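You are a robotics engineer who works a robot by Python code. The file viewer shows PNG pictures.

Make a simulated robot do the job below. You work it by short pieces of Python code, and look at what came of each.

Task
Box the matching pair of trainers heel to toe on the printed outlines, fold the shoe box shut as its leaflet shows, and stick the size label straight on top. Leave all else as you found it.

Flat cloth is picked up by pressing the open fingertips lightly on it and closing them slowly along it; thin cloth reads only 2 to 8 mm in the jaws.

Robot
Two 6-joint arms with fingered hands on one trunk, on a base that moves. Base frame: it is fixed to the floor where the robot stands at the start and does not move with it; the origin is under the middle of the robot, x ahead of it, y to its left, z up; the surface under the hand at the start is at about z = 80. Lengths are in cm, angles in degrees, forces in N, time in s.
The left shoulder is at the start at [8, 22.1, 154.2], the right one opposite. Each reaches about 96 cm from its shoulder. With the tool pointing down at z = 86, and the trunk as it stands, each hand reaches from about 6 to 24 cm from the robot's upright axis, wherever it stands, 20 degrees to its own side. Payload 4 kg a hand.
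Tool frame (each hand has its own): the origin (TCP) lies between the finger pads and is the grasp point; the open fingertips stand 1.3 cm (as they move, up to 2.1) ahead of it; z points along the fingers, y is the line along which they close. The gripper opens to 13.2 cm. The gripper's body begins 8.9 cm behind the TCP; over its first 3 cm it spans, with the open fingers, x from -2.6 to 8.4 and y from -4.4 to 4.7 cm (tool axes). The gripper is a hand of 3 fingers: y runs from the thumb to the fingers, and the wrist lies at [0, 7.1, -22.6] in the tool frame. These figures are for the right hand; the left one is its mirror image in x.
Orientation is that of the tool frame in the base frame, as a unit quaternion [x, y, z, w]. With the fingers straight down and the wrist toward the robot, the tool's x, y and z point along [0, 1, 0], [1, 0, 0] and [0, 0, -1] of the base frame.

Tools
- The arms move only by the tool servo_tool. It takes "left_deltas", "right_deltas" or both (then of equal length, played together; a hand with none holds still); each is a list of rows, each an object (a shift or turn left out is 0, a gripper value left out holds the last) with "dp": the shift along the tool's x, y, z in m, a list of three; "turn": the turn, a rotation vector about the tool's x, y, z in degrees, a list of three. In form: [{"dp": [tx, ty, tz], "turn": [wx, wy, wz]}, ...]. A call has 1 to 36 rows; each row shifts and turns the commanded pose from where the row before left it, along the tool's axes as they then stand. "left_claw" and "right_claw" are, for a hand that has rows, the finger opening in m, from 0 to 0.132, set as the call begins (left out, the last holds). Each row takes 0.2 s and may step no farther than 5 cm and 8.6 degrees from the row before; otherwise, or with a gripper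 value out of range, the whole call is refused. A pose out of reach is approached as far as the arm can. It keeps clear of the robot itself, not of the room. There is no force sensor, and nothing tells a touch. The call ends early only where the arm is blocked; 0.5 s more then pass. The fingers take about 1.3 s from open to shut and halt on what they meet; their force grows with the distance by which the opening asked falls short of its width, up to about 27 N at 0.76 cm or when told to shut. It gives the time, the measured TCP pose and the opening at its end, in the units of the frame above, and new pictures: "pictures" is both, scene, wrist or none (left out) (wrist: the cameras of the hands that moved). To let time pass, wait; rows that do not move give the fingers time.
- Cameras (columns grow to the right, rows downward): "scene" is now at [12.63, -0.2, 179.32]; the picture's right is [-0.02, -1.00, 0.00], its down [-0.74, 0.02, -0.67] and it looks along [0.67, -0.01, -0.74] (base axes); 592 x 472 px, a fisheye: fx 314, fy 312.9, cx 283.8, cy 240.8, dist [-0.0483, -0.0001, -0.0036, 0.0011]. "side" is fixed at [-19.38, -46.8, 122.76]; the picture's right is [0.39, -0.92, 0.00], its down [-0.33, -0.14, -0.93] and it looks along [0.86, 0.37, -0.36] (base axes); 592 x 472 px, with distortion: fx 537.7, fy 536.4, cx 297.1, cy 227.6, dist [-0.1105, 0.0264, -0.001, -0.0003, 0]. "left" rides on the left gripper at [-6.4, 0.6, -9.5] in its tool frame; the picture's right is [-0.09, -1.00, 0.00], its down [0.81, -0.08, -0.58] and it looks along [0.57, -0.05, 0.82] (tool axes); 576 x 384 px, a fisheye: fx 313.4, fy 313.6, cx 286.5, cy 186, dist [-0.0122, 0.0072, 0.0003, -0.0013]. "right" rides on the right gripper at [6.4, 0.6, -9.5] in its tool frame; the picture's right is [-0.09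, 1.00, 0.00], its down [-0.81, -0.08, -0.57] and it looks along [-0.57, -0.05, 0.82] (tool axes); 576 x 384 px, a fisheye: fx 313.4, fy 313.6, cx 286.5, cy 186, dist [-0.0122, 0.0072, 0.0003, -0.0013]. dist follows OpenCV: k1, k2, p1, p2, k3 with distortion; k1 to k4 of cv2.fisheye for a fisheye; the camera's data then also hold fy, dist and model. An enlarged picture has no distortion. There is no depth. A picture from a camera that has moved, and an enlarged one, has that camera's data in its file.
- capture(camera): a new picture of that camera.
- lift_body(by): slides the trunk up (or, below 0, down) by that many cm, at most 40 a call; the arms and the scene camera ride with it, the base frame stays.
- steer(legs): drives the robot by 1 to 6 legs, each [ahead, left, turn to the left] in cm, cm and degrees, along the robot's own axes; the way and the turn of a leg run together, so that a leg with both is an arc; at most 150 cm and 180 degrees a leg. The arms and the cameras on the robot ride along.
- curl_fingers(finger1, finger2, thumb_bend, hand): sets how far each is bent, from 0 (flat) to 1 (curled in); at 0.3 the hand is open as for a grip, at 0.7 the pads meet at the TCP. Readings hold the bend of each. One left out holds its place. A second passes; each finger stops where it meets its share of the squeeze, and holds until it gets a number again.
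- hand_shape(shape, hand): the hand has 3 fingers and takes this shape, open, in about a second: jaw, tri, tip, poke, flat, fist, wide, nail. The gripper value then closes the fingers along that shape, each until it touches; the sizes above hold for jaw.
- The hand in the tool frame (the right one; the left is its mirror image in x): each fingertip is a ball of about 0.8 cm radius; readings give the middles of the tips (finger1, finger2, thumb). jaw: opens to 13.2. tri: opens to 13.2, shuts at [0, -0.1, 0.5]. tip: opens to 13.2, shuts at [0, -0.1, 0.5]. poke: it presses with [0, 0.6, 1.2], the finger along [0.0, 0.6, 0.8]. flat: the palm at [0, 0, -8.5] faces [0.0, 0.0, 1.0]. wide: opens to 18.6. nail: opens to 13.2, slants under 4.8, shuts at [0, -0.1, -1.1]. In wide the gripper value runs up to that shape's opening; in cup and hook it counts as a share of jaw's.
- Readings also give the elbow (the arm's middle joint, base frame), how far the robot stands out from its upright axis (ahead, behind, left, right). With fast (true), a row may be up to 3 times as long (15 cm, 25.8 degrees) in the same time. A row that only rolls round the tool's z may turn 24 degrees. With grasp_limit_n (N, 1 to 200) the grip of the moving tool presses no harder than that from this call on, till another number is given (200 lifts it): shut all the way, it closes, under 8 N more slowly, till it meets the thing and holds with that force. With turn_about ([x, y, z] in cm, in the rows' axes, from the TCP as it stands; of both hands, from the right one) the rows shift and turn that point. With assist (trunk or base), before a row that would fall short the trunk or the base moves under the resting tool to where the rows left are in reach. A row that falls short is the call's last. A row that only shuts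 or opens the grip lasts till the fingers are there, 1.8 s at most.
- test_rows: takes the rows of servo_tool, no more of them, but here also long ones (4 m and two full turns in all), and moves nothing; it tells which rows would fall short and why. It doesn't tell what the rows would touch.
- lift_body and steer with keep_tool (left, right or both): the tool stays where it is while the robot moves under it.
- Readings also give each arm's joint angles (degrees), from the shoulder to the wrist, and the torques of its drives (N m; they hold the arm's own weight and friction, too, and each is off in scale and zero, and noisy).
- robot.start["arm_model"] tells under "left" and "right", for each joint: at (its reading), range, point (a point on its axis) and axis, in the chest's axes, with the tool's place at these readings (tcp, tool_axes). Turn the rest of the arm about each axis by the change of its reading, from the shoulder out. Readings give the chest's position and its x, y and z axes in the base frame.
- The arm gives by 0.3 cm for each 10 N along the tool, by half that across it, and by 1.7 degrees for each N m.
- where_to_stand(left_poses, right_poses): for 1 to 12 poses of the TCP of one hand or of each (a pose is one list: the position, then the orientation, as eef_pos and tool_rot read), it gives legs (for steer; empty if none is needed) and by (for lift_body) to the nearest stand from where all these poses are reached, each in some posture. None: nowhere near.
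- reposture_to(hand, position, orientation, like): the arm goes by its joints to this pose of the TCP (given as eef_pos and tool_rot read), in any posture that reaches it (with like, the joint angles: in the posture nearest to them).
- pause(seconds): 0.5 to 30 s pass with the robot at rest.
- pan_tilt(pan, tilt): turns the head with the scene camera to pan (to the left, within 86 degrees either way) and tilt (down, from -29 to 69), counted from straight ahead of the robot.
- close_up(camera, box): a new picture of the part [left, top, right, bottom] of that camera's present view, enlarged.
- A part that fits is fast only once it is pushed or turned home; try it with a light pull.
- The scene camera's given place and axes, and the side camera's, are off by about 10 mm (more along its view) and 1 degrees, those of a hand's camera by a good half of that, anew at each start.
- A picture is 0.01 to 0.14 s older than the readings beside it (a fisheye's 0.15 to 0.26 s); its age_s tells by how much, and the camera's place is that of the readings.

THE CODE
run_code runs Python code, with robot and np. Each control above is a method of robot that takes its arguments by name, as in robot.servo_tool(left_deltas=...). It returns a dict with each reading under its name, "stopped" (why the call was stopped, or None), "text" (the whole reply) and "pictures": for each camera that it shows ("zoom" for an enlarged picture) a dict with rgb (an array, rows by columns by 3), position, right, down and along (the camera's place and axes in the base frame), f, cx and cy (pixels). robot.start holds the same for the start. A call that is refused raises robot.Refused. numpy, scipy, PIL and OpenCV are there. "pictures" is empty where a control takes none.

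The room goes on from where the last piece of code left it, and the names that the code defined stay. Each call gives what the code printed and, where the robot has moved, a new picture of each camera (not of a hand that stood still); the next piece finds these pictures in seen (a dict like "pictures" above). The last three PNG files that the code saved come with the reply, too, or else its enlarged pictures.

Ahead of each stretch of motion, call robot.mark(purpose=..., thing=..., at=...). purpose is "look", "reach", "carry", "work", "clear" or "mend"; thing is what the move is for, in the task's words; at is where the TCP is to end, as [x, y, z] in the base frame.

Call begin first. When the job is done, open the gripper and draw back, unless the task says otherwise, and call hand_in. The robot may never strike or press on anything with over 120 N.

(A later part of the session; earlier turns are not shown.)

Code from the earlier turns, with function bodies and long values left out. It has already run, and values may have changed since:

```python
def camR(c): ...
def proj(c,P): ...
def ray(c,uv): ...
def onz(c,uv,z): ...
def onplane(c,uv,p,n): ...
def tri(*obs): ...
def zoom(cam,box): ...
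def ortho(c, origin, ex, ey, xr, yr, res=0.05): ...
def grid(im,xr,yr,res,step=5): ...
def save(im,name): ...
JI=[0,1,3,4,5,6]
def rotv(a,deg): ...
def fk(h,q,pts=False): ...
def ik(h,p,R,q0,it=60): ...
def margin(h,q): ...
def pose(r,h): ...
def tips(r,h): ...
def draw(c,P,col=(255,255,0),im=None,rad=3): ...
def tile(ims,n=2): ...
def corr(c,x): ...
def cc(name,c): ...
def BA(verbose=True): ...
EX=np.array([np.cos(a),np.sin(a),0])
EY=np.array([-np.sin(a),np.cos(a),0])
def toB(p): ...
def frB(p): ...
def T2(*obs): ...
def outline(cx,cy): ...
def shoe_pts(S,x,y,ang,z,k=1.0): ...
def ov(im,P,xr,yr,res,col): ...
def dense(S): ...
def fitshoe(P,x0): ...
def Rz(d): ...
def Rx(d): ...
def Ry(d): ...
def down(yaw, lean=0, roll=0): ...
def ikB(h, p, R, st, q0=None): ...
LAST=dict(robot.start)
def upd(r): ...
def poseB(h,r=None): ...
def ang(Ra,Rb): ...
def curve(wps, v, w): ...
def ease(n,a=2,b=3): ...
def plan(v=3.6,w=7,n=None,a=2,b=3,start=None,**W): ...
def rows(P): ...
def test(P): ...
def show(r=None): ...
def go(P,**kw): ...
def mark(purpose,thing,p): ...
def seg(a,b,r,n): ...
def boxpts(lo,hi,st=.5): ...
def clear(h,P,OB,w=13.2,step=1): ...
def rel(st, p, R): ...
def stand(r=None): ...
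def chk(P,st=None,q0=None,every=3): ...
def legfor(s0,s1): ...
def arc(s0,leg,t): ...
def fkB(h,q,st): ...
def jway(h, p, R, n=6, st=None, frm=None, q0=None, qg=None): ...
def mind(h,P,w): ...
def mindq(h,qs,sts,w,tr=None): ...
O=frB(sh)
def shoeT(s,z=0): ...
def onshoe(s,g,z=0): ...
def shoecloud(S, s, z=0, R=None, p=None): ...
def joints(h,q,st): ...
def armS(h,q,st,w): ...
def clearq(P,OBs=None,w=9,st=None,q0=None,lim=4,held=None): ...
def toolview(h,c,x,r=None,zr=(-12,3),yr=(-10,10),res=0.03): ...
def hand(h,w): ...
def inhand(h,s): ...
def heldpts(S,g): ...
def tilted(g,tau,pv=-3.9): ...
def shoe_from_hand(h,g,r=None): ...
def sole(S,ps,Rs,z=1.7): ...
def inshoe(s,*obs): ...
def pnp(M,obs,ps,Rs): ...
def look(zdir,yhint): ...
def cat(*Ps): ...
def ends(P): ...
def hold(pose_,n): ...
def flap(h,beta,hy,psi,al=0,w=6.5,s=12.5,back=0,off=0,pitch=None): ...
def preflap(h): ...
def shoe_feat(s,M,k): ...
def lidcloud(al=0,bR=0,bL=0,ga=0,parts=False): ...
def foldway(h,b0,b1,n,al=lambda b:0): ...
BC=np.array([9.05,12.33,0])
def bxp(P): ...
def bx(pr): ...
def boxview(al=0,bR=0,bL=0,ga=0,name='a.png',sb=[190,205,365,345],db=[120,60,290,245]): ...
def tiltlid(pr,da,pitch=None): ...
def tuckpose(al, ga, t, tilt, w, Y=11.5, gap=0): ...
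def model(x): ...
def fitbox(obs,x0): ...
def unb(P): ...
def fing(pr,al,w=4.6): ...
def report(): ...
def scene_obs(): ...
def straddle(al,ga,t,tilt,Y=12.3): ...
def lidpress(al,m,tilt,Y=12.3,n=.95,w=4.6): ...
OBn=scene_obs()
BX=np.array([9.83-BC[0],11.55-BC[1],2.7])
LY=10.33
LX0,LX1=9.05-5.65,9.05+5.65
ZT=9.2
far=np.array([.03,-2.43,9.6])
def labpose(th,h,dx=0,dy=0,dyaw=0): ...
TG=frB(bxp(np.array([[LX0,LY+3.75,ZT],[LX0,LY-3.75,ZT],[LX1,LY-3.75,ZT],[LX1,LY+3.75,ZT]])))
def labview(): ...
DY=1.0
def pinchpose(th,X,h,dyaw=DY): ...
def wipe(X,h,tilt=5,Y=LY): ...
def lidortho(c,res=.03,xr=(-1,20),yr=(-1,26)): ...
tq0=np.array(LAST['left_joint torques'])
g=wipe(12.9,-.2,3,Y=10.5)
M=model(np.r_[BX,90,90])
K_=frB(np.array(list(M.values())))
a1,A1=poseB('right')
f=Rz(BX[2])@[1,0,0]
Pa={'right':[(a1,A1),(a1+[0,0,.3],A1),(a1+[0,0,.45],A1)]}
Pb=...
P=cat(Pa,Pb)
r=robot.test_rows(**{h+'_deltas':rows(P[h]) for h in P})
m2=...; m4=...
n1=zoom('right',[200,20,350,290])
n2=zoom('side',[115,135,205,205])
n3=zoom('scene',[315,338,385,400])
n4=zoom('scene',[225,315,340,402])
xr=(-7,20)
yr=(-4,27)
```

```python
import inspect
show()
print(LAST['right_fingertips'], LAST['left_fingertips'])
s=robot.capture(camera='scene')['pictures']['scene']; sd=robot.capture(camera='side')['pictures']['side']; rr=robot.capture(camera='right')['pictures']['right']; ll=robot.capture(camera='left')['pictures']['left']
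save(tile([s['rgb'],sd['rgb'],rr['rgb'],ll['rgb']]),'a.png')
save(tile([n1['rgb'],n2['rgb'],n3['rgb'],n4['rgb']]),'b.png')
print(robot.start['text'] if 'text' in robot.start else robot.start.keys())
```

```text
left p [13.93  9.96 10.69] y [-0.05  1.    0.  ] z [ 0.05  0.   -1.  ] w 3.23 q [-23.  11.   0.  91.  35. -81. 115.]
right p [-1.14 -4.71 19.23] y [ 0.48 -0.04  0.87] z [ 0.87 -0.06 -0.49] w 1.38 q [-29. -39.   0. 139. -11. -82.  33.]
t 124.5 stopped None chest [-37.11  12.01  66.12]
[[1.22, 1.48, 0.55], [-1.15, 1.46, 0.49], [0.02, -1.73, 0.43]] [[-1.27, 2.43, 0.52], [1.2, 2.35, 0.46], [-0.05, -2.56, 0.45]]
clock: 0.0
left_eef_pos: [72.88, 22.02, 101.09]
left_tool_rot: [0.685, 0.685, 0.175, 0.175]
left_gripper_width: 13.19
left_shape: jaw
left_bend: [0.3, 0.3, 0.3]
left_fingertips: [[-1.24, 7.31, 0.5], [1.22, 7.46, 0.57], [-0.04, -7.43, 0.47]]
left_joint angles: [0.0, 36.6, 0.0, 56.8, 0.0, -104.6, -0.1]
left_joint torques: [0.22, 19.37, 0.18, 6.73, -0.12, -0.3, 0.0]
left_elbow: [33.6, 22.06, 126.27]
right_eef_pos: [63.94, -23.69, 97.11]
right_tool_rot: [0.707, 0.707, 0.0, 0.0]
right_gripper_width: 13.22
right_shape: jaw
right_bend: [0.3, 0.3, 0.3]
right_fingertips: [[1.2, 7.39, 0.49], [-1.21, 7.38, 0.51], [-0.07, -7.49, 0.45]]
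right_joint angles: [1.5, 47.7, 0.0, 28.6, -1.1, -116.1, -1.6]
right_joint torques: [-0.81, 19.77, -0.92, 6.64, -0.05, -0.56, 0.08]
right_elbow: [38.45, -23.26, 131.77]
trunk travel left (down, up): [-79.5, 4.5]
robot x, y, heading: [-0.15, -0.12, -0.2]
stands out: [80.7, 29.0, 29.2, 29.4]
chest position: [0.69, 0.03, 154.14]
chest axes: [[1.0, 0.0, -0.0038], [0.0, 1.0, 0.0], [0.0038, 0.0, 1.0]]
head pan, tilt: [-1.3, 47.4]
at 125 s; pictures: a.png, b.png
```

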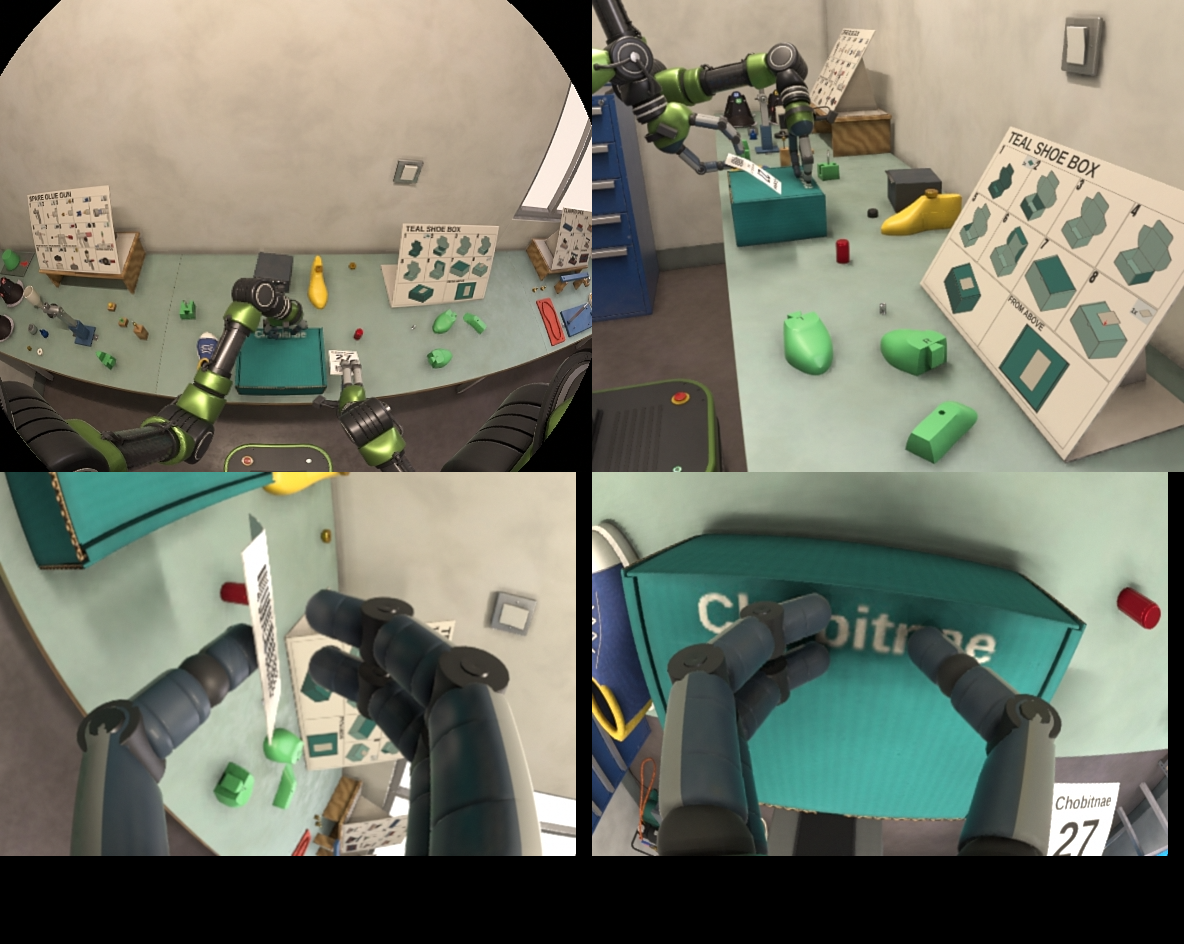

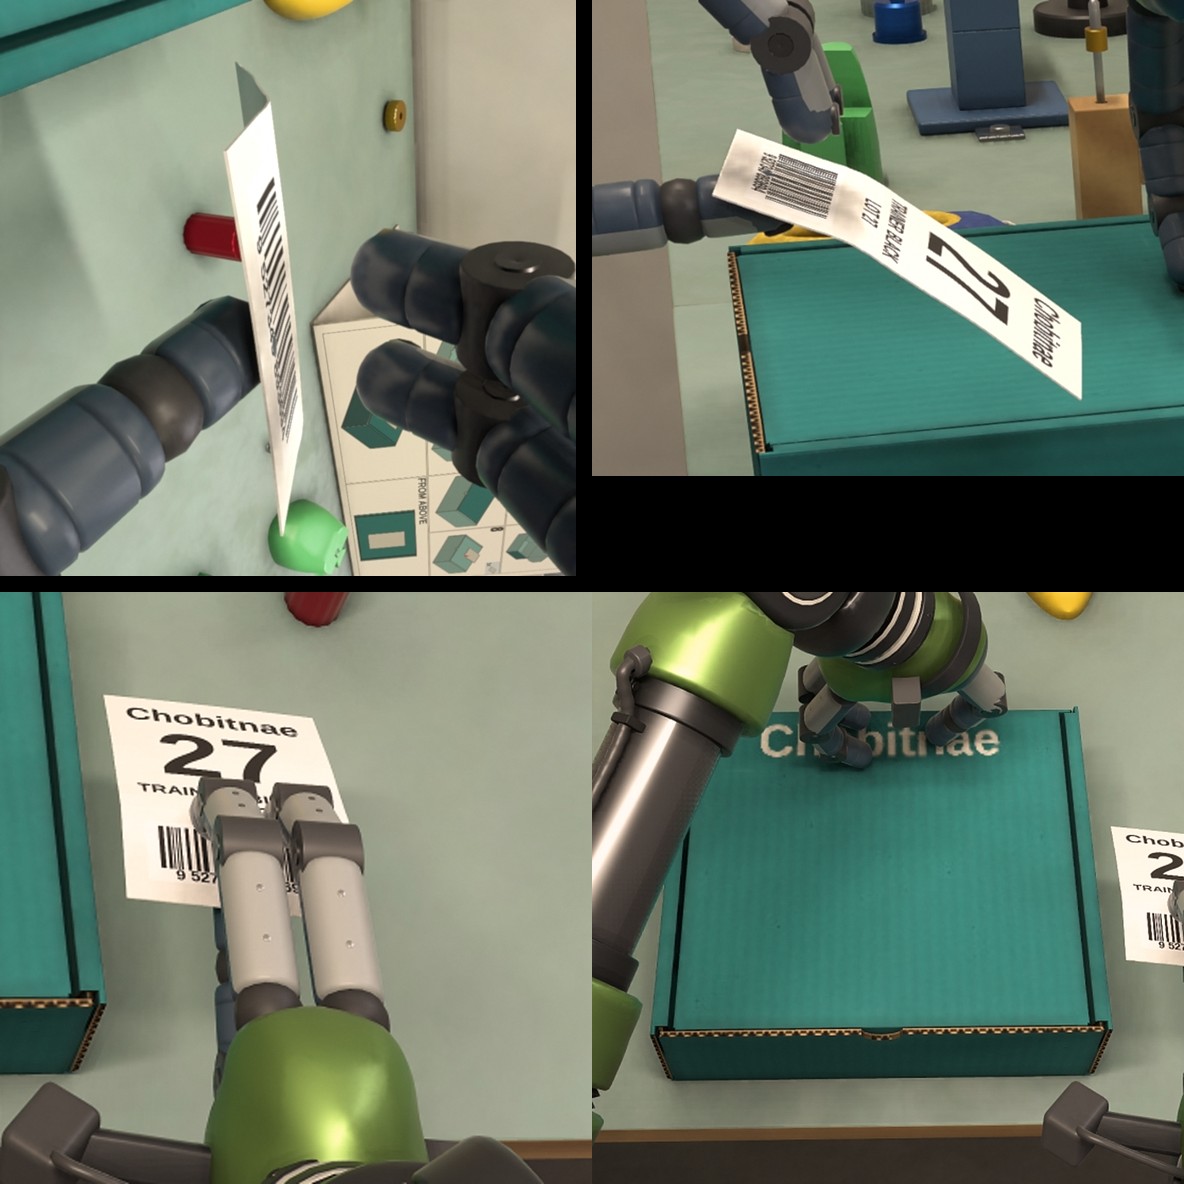

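```python
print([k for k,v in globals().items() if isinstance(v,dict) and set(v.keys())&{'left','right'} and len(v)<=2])
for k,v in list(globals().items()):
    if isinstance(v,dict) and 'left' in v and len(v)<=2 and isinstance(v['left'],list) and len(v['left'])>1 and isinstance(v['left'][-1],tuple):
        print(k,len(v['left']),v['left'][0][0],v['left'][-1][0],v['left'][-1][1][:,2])
print(ZT,LX0,LX1,LY,DY,far,BC)
print(LAST['left_joint torques'],LAST['left_bend'],LAST['right_bend'])
k1=zoom('side',[128,143,198,199]);k2=zoom('scene',[320,342,370,382]);k3=zoom('side',[190,160,240,200])
save(tile([k1['rgb'],k2['rgb'],k3['rgb']]),'a.png')
for nm,obs in dict(FL=[('side',n2,(146,129)),('scene',n3,(127,305)),('right',n1,(225,152))],BL=[('side',n2,(489,323)),('scene',n3,(104,103)),('right',n1,(236,63))],BR=[('side',n2,(489,399)),('scene',n3,(314,126))],FR=[('side',n2,(121,193)),('right',n1,(281,536))]).items():
    q,e=T2(*obs);p,R=poseB('right');print(nm,q,e,R.T@(q-p))
```

```text
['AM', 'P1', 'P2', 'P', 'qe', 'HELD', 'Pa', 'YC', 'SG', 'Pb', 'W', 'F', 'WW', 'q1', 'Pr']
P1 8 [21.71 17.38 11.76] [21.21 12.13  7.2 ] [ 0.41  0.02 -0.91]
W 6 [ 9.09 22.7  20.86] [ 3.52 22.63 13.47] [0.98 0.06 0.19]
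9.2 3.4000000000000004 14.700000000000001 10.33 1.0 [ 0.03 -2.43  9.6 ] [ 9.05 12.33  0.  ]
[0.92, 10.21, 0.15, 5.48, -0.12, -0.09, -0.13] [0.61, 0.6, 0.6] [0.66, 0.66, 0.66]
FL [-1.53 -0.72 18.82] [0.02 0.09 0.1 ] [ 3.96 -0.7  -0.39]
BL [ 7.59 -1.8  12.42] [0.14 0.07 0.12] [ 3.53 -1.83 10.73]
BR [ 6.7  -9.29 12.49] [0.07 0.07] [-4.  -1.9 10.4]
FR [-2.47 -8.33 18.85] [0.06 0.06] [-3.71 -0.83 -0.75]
at 125 s; pictures: a.png
```

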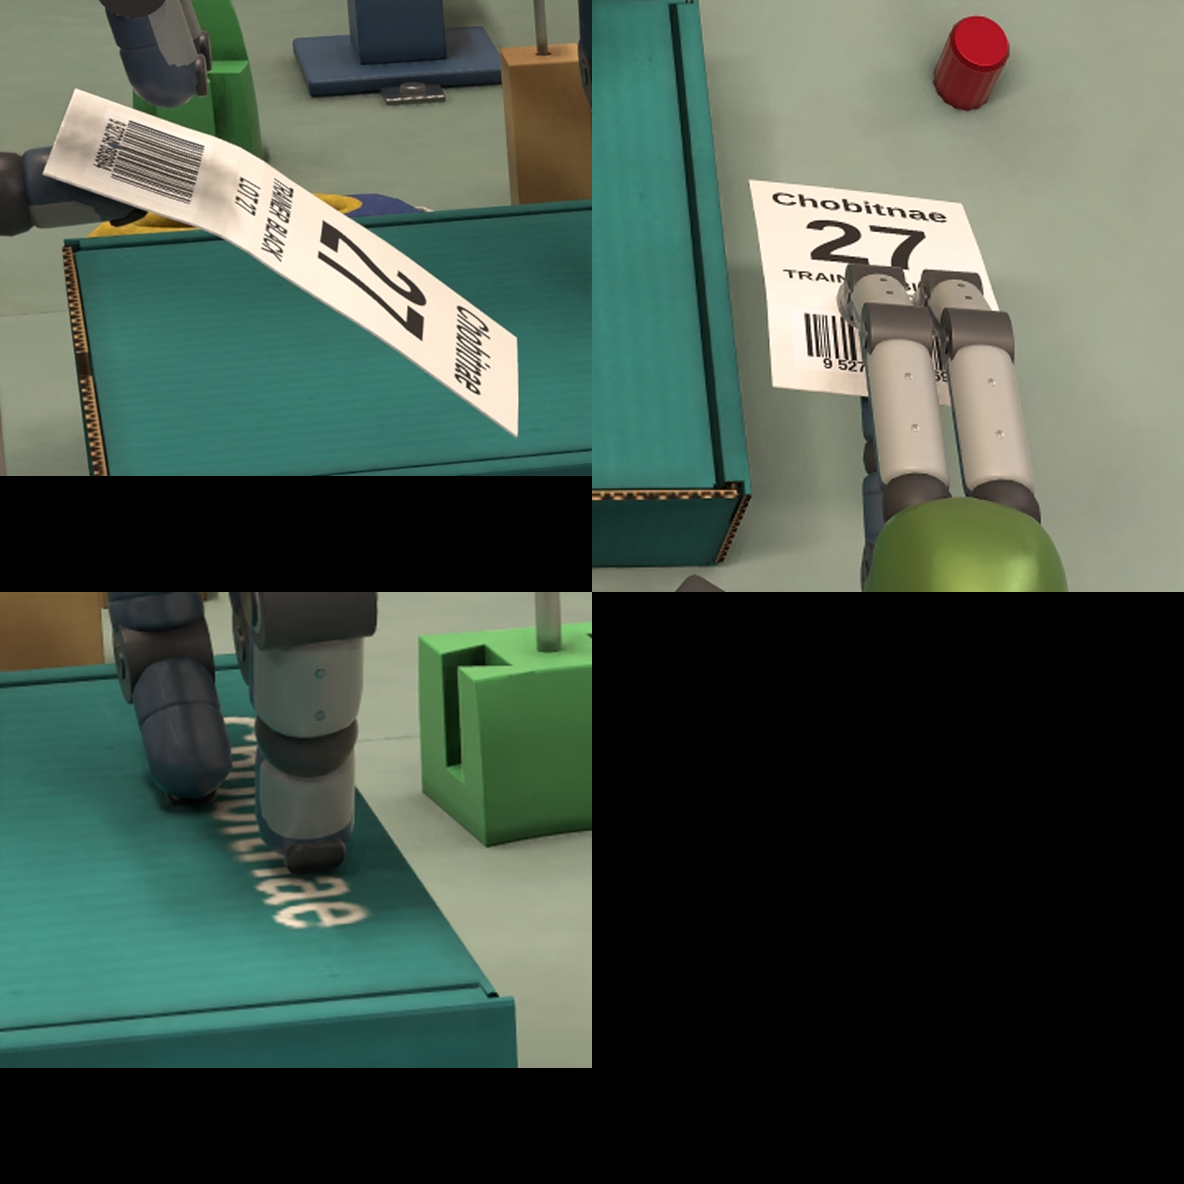

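```python
BX=np.array([-1.98,-1.25,0.1])
TGn=np.array([[LX0,LY+3.75,ZT],[LX0,LY-3.75,ZT],[LX1,LY-3.75,ZT],[LX1,LY+3.75,ZT]])
TG=frB(bxp(TGn))
b1=zoom('scene',[228,316,336,402]);b2=zoom('side',[130,150,250,246])
im=lidortho(cc('scene',b1))
im2=lidortho(cc('side',b2))
save(tile([im,im2]),'a.png')
# hinge of label
p,R=poseB('right')
H={}
for nm,obs in dict(FL=[('side',k1,(77,90)),('scene',k2,(773-592,386)),('right',n1,(225,152))],BL=[('side',k1,(517,337)),('scene',k2,(750-592,180)),('right',n1,(236,63))],BR=[('side',k1,(517,436)),('scene',k2,(962-592,204))],FR=[('side',k1,(44,171)),('right',n1,(281,536))],HL=[('side',k1,(228,141)),('right',n1,(270,103))],HR=[('side',k1,(207,233)),('right',n1,(302,415))]).items():
    q,e=T2(*obs);H[nm]=R.T@(q-p);print(nm,q,e,H[nm])
print(np.linalg.norm(H['FL']-H['HL']),np.linalg.norm(H['BL']-H['HL']),np.linalg.norm(H['FR']-H['HR']),np.linalg.norm(H['BR']-H['HR']))
```

```text
FL [-1.52 -0.73 18.79] [0.01 0.08 0.09] [ 3.95 -0.72 -0.37]
BL [ 7.57 -1.81 12.44] [0.15 0.06 0.12] [ 3.52 -1.82 10.71]
BR [ 6.69 -9.25 12.47] [0.08 0.08] [-3.97 -1.93 10.4 ]
FR [-2.47 -8.34 18.85] [0.05 0.05] [-3.71 -0.84 -0.75]
HL [ 1.62 -1.14 17.48] [0.02 0.02] [ 3.77 -0.33  3.03]
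HR [ 0.76 -8.41 17.36] [0.06 0.06] [-3.55 -0.57  2.8 ]
3.427165529761639 7.8265848019491315 3.5565961319693473 7.730480855205036
at 125 s; pictures: a.png
```

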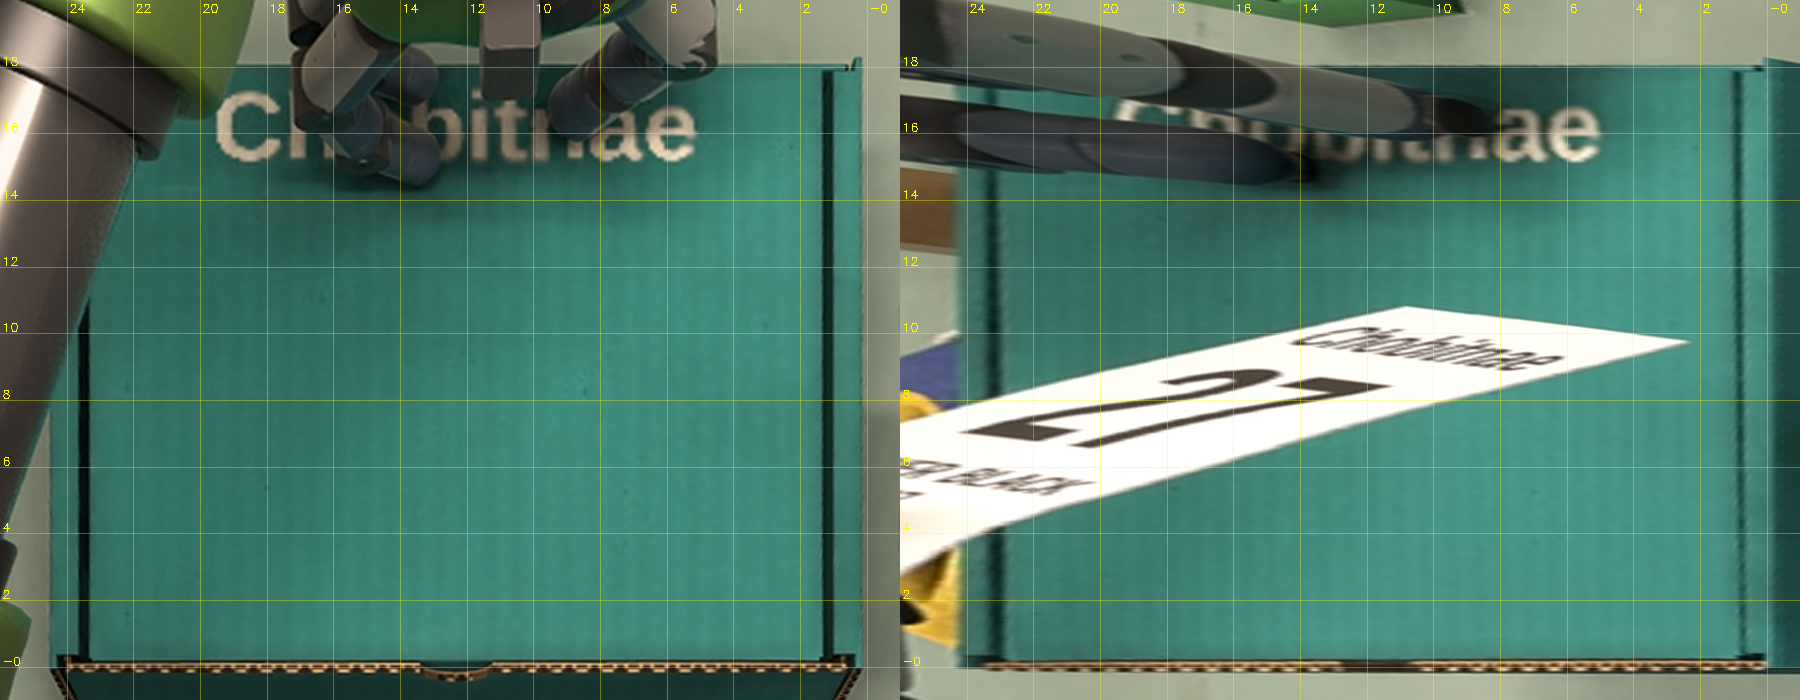

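```python
HT={k:H[k] for k in('FL','FR','BR','BL')}
a=(H['FL']-H['FR'])+(H['BL']-H['BR']);a/=np.linalg.norm(a)
z=np.array([0,0,1.]);z-=a*(a@z);z/=np.linalg.norm(z);LF=np.array([a,np.cross(z,a),z]).T
far=(H['BL']+H['BR'])/2;Hm=(H['HL']+H['HR'])/2;Hm[0]=((H['FL']+H['FR'])/2*7.8+far*3.5)[0]/11.3
print(LF,far,Hm)
def labpose(th,h,dx=0,dy=0,dyaw=0):
    R=down(dyaw,-(90-th))@LF.T;return bx((np.array([LX1+dx,LY+dy,ZT+h])-R@far,R))
def hingepose(th,X,h,dy=0,dyaw=0):
    R=down(dyaw,-(90-th))@LF.T;return bx((np.array([X,LY+dy-np.tan(np.radians(dyaw))*(LX1-X),ZT+h])-R@Hm,R))
pl,Rl=poseB('left');pr_,Rr=poseB('right')
hov=labpose(22,1.2)
midr=labpose(26,2.6,dx=-2.0,dy=-6)
lh=wipe(15.6,3.6,0)
Pr=plan(v=2.6,w=4,right=[midr,hov])
n=len(Pr['right'])-1
Pl=plan(v=1.4,w=3,left=[lh]);print(len(Pl['left']),n)
P={'right':Pr['right'],'left':Pl['left']+[Pl['left'][-1]]*(n+1-len(Pl['left']))}
chk(P);test(P)
lab=np.array([H['FL']*(1-s)*(1-t)+H['FR']*s*(1-t)+H['BL']*(1-s)*t+H['BR']*s*t for s in np.linspace(0,1,5) for t in np.linspace(0,1,6)])
gx,gy=np.meshgrid(np.arange(0,18.2,.3),np.arange(0.1,24.5,.3));LID=bxp(np.c_[gx.ravel(),gy.ravel(),np.full(gx.size,ZT)])
clearq(P,{'lid':LID},w={'left':3.2,'right':1.4},held={'right':lab},lim=2)
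for (p,R),(p2,R2) in zip(P['right'],P['left']): print(p+R@H['BL'],p2+R2@[1.2,2.4,.5])
fin=hingepose(29,7.13,1.42);print(fin[0],fin[0]+fin[1]@[0,-1.73,.43])
Pf=plan(v=1,w=2,start={'right':labpose(22,0),'left':lh},right=[fin],left=[wipe(13,0,0)])
clearq(Pf,{'lid':LID},w={'left':3.2,'right':1.4},lim=2,q0=chk(P,every=0))
```

```text
[[ 1.   -0.01 -0.05]
 [ 0.01  1.   -0.  ]
 [ 0.05  0.    1.  ]] [-0.22 -1.87 10.55] [ 0.01 -0.45  2.91]
7 9
right min margin 8.9 at 0, max err 0.00, max step 3.7 end [-50. -23. 121. -20. -79.  48.]
[[-28, -39, 138, -11, -82, 33], [-34, -34, 134, -12, -82, 34], [-45, -27, 126, -16, -80, 41], [-50, -23, 121, -20, -79, 48]]
left min margin 26.5 at 6, max err 0.01, max step 2.1 end [-23.  14.  92.  37. -88. 118.]
[[-22, 11, 90, 35, -81, 115], [-23, 13, 91, 36, -85, 116], [-23, 14, 92, 37, -88, 118], [-23, 14, 92, 37, -88, 118]]
9 rows; every row is in reach
left fingertips at the last pose, as now bent (base frame): [[78.5, 15.7, 93.6], [76.9, 17.5, 93.6], [74.1, 13.4, 93.7]]
right fingertips at the last pose, as now bent (base frame): [[70.7, 22.2, 97.6], [69.0, 20.5, 97.6], [69.0, 22.2, 94.7]]
  clear right lid {'held': (1.2, 9)}
  clear left lid {'finger': (0.1, 0), 'thumb': (0.2, 0)}
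  arms apart (1.9, 'finger', 'held', 7)
[ 7.57 -1.81 12.44] [12.64 12.31 10.13]
[ 7.9  -0.98 12.44] [12.62 12.23 10.46]
[ 8.54  0.67 12.39] [12.58 12.07 11.11]
[ 9.43  3.06 12.22] [12.51 11.84 12.1 ]
[10.25  5.39 11.98] [12.47 11.66 12.83]
[10.97  7.64 11.69] [12.44 11.55 13.32]
[11.69  9.79 11.26] [12.42 11.49 13.57]
[12.21 11.34 10.86] [12.42 11.49 13.57]
[12.55 12.34 10.56] [12.42 11.49 13.57]
[12.7  12.84 10.4 ] [12.42 11.49 13.57]
[ 2.83  8.94 12.43] [ 2.37  8.93 10.7 ]
right min margin 8.9 at 0, max err 0.00, max step 3.7 end [-50. -23. 121. -20. -79.  48.]
left min margin 26.5 at 6, max err 0.01, max step 2.1 end [-23.  14.  92.  37. -88. 118.]
  clear right lid {'thumb': (0.6, 7)}
  clear left lid {'finger': (-0.0, 7), 'thumb': (-0.0, 7)}
  arms apart (5.0, 'finger', 'finger', 7)
at 125 s; pictures: scene, side
```

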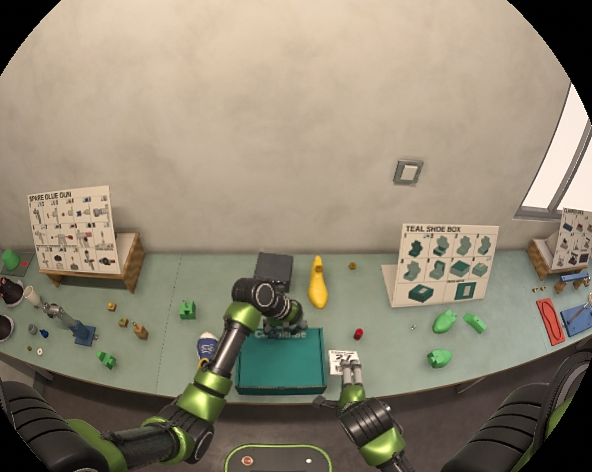

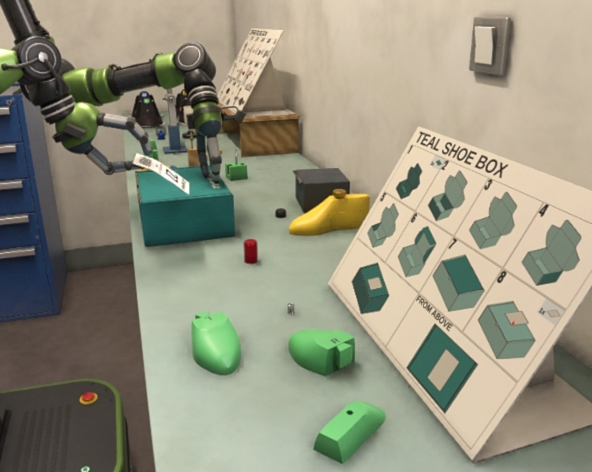

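```python
Pr=plan(v=2.1,w=4,right=[midr,hov]);n=len(Pr['right'])-1
P={'right':Pr['right'],'left':Pl['left']+[Pl['left'][-1]]*(n+1-len(Pl['left']))}
mark('mend','size label',hov[0])
r=go(P)
CMD={h:P[h][-1] for h in P}
m1=zoom('scene',[250,322,326,392]);m2=zoom('side',[130,140,230,220])
p,R=poseB('right');Hq=frB(np.array([p+R@v for v in HT.values()]))
save(tile([draw(cc('scene',m1),TG,(255,0,0),draw(cc('scene',m1),Hq)),draw(cc('side',m2),TG,(255,0,0),draw(cc('side',m2),Hq))]),'a.png')
```

```text
left p [13.65  9.24 13.72] y [-0.  1. -0.] z [-0. -0. -1.] w 3.26 q [-23.  13.   0.  93.  36. -88. 118.]
right p [ 4.04  8.77 16.04] y [0.37 0.02 0.93] z [ 0.93  0.05 -0.37] w 1.52 q [-51. -23.   0. 121. -21. -79.  49.]
t 127.4 stopped None chest [-36.9   11.98  65.99]
right err [ 0.4  -0.07 -0.05] 0.27
left err [ 0.03  0.14 -0.35] 0.21
at 127 s; pictures: scene, right, left, side, a.png
```

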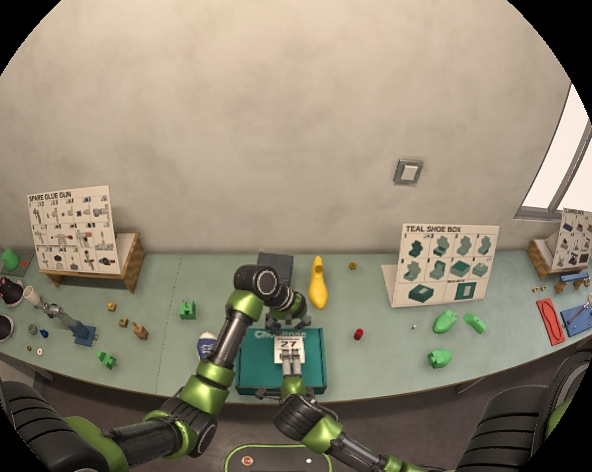

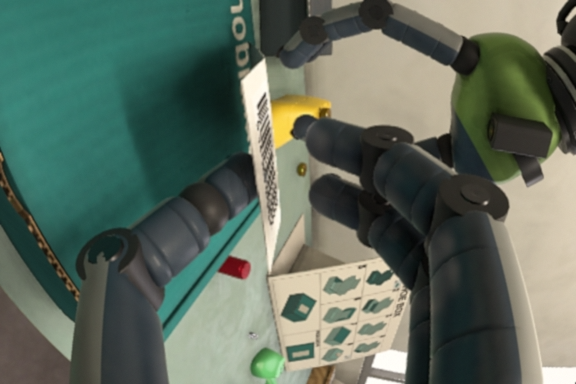

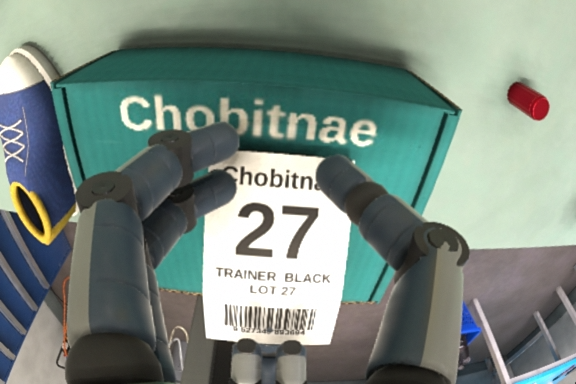

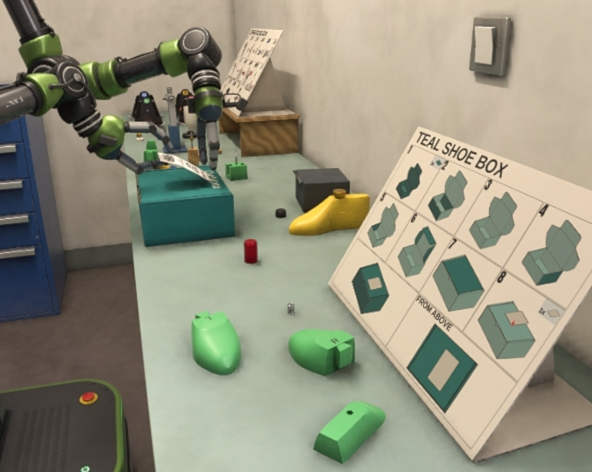

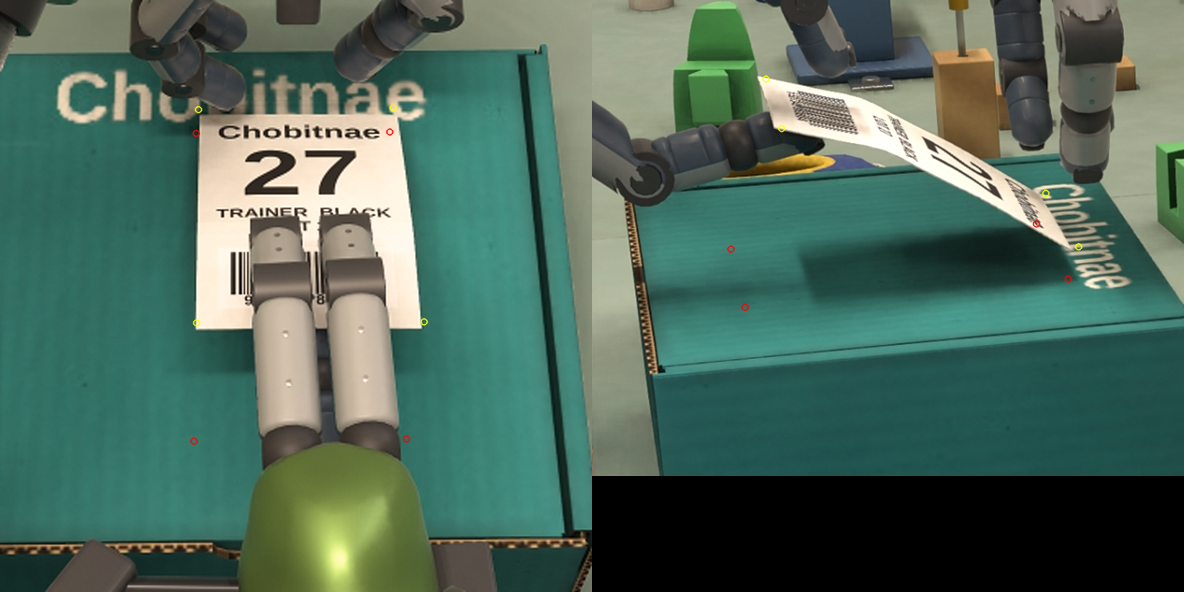

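```python
print(LAST['left_joint torques'],LAST['right_joint torques'],LAST['left_fingertips'],LAST['right_fingertips'],LAST['chest axes'])
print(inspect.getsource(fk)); print(JI)
m3=zoom('left',[180,120,380,360]);m4=zoom('side',[150,145,230,205]);m5=zoom('scene',[268,332,312,368])
save(tile([m3['rgb'],m4['rgb'],m5['rgb']]),'a.png')
save(tile([lidortho(cc('scene',zoom('scene',[228,316,336,402]))),lidortho(cc('side',zoom('side',[130,150,250,246])))]),'b.png')
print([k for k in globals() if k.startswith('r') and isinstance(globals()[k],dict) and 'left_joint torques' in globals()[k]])
```

```text
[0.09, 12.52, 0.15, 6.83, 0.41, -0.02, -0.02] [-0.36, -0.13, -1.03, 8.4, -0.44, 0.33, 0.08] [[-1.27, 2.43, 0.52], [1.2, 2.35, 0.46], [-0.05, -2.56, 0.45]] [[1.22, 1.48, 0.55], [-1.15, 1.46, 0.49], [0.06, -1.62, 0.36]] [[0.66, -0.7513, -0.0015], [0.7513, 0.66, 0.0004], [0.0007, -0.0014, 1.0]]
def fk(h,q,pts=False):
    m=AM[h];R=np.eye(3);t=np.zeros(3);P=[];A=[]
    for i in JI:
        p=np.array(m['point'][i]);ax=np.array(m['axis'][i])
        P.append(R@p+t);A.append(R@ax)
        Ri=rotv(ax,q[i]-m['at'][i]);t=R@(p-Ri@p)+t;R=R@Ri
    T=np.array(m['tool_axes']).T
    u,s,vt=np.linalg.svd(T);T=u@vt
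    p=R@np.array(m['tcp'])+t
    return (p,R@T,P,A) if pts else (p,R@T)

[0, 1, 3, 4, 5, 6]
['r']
at 127 s; pictures: a.png, b.png
```

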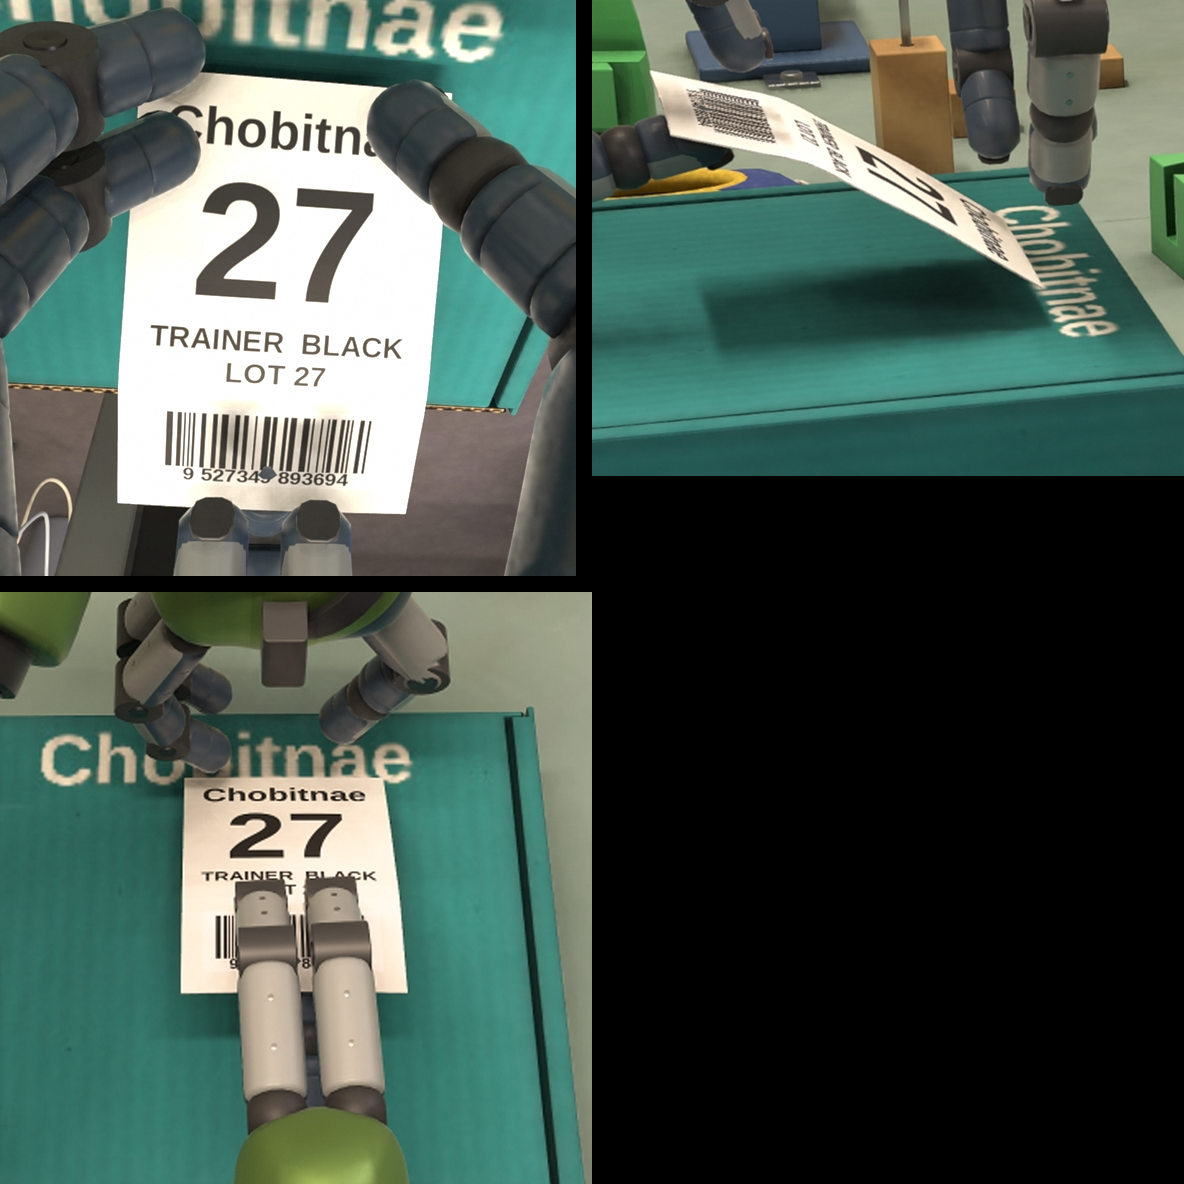

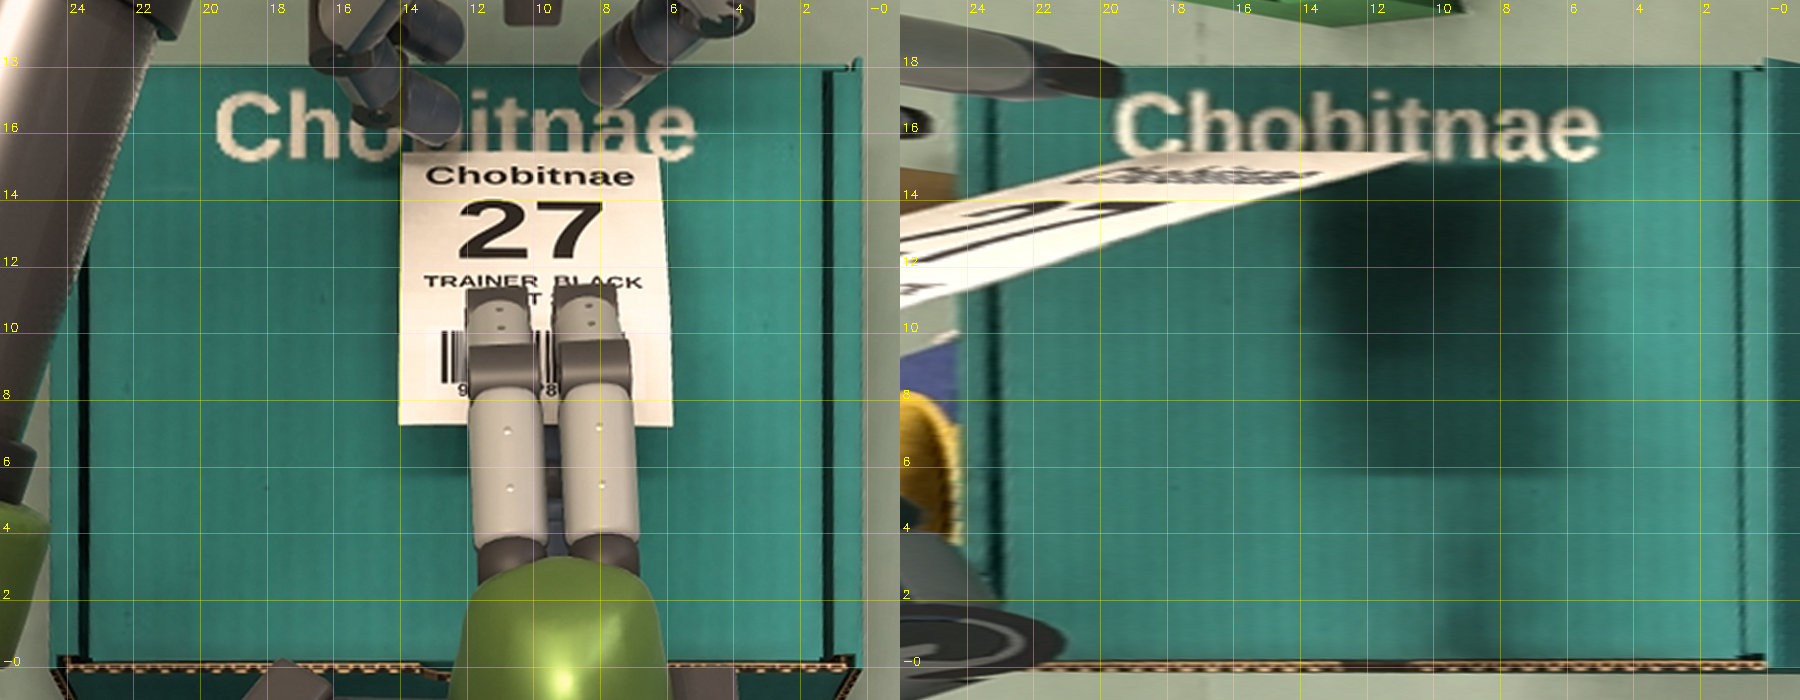

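```python
C={}
for nm,obs in dict(FL=[('side',m4,(58,71)),('scene',m5,(181,401)),('left',m3,(117,503))],FR=[('side',m4,(78,136)),('scene',m5,(408,401)),('left',m3,(407,513))],BR=[('side',m4,(451,288)),('scene',m5,(384,186)),('left',m3,(452,93))],BL=[('side',m4,(418,223)),('scene',m5,(184,186))]).items():
    q,e=T2(*obs);q2,e2=T2(*obs[:2]);p,R=poseB('right');C[nm]=q2;print(nm,unb(q),e,unb(q2),e2,R.T@(q2-p))
```

```text
FL [ 4.96 13.94 15.62] [0.01 0.01 0.01] [ 4.97 13.95 15.61] [0.01 0.01] [ 3.96 -0.73 -0.64]
FR [ 4.94  6.36 15.51] [0. 0. 0.] [ 4.94  6.36 15.51] [0. 0.] [-3.62 -0.94 -0.96]
BR [14.84  6.37 10.32] [0.02 0.06 0.07] [14.85  6.31 10.34] [0. 0.] [-4.14 -2.08 10.15]
BL [15.03 13.95 10.19] [0.06 0.06] [15.03 13.95 10.19] [0.06 0.06] [ 3.48 -2.04 10.71]
at 127 s; pictures: none, as the robot has not moved
```

```python
p,R=poseB('right')
far=R.T@(bxp([14.88,10.15,10.3])-p)
a=R.T@(Rz(BX[2])@np.array([0,1,0.005]));z=np.array([0,0,1.]);z-=a*(a@z);z/=np.linalg.norm(z);LF=np.array([a,np.cross(z,a),z]).T
Nn=R.T@((C['FL']+C['FR'])/2-p);Hm=Nn+LF@[0,.33,3.47]
print(far,Hm,np.linalg.norm(far-Hm),unb(p+R@Hm))
t0=labpose(22,0);print(unb(t0[0]+t0[1]@Hm))
way=[t0,hingepose(24.5,7.6,3.1),hingepose(27,7.27,2.2),hingepose(29,7.12,1.45)]
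P=plan(v=.7,w=1.5,right=way)
n=len(P['right'])-1
Pl=plan(n=n-4,left=[wipe(14.6,3.0,0),wipe(13.0,1.4,0)])
P['left']=[Pl['left'][0]]*4+Pl['left']
print(n);chk(P,every=0)
clearq(P,{'lid':LID},w={'left':3.2,'right':1.4},lim=2)
for (p,R),(p2,R2) in zip(P['right'],P['left']): print(unb(p+R@Hm),unb(p2+R2@[1.2,2.4,.5]))
mark('mend','size label',way[-1][0])
r=go(P);CMD={h:P[h][-1] for h in P}
def lv(tag='a.png'):
    global v1,v2,v3,v4
    v1=zoom('scene',[250,322,326,392]);v2=zoom('side',[130,140,230,220]);v3=zoom('left',[150,110,420,384]);v4=zoom('right',[120,30,400,310])
    save(tile([draw(cc('scene',v1),TG,(255,0,0)),draw(cc('side',v2),TG,(255,0,0)),draw(cc('left',v3),TG,(255,0,0)),v4['rgb']]),tag)
lv();print(LAST['left_joint torques'],LAST['right_joint torques'])
```

```text
[-0.3  -2.05 10.36] [ 0.02 -0.51  2.67] 7.850937268345046 [ 8.3  10.16 14.58]
[ 8.14 10.36 13.51]
9
right min margin 26.4 at 0, max err 0.01, max step 1.4 end [-49. -22. 117. -15. -81.  47.]
left min margin 26.7 at 0, max err 0.01, max step 1.5 end [-24.  10.  94.  36. -86. 117.]
  clear right lid {'thumb': (0.6, 9)}
  clear left lid {'finger': (1.4, 9), 'thumb': (1.4, 9)}
  arms apart (4.5, 'finger', 'finger', 9)
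[ 8.3  10.16 14.58] [14.42 12.87 13.21]
[ 8.29 10.22 14.36] [14.42 12.87 13.21]
[ 8.22 10.32 13.91] [14.42 12.87 13.21]
[ 8.05 10.35 13.25] [14.42 12.87 13.21]
[ 7.71 10.33 12.55] [14.42 12.87 13.21]
[ 7.47 10.33 11.97] [14.01 12.8  13.16]
[ 7.29 10.33 11.46] [13.28 12.73 12.92]
[ 7.19 10.33 11.06] [12.36 12.73 12.2 ]
[ 7.14 10.33 10.79] [11.97 12.73 11.67]
[ 7.12 10.33 10.65] [11.8  12.73 11.37]
left p [10.98  8.98 11.88] y [ 0.  1. -0.] z [-0. -0. -1.] w 3.26 q [-24.  10.   0.  95.  36. -86. 118.]
right p [ 3.09  9.06 12.6 ] y [0.49 0.02 0.87] z [ 0.87  0.04 -0.49] w 1.47 q [-49. -22.   0. 118. -15. -81.  47.]
t 129.7 stopped None chest [-36.9   11.99  65.99]
right err [0.03 0.11 0.21] 0.11
left err [-0.04 -0.11  0.01] 0.37
[-0.03, 11.07, 0.26, 6.7, 0.51, 0.06, -0.06] [-0.5, 1.01, -0.92, 8.07, -0.33, 0.26, 0.08]
at 130 s; pictures: scene, right, left, side, a.png
```

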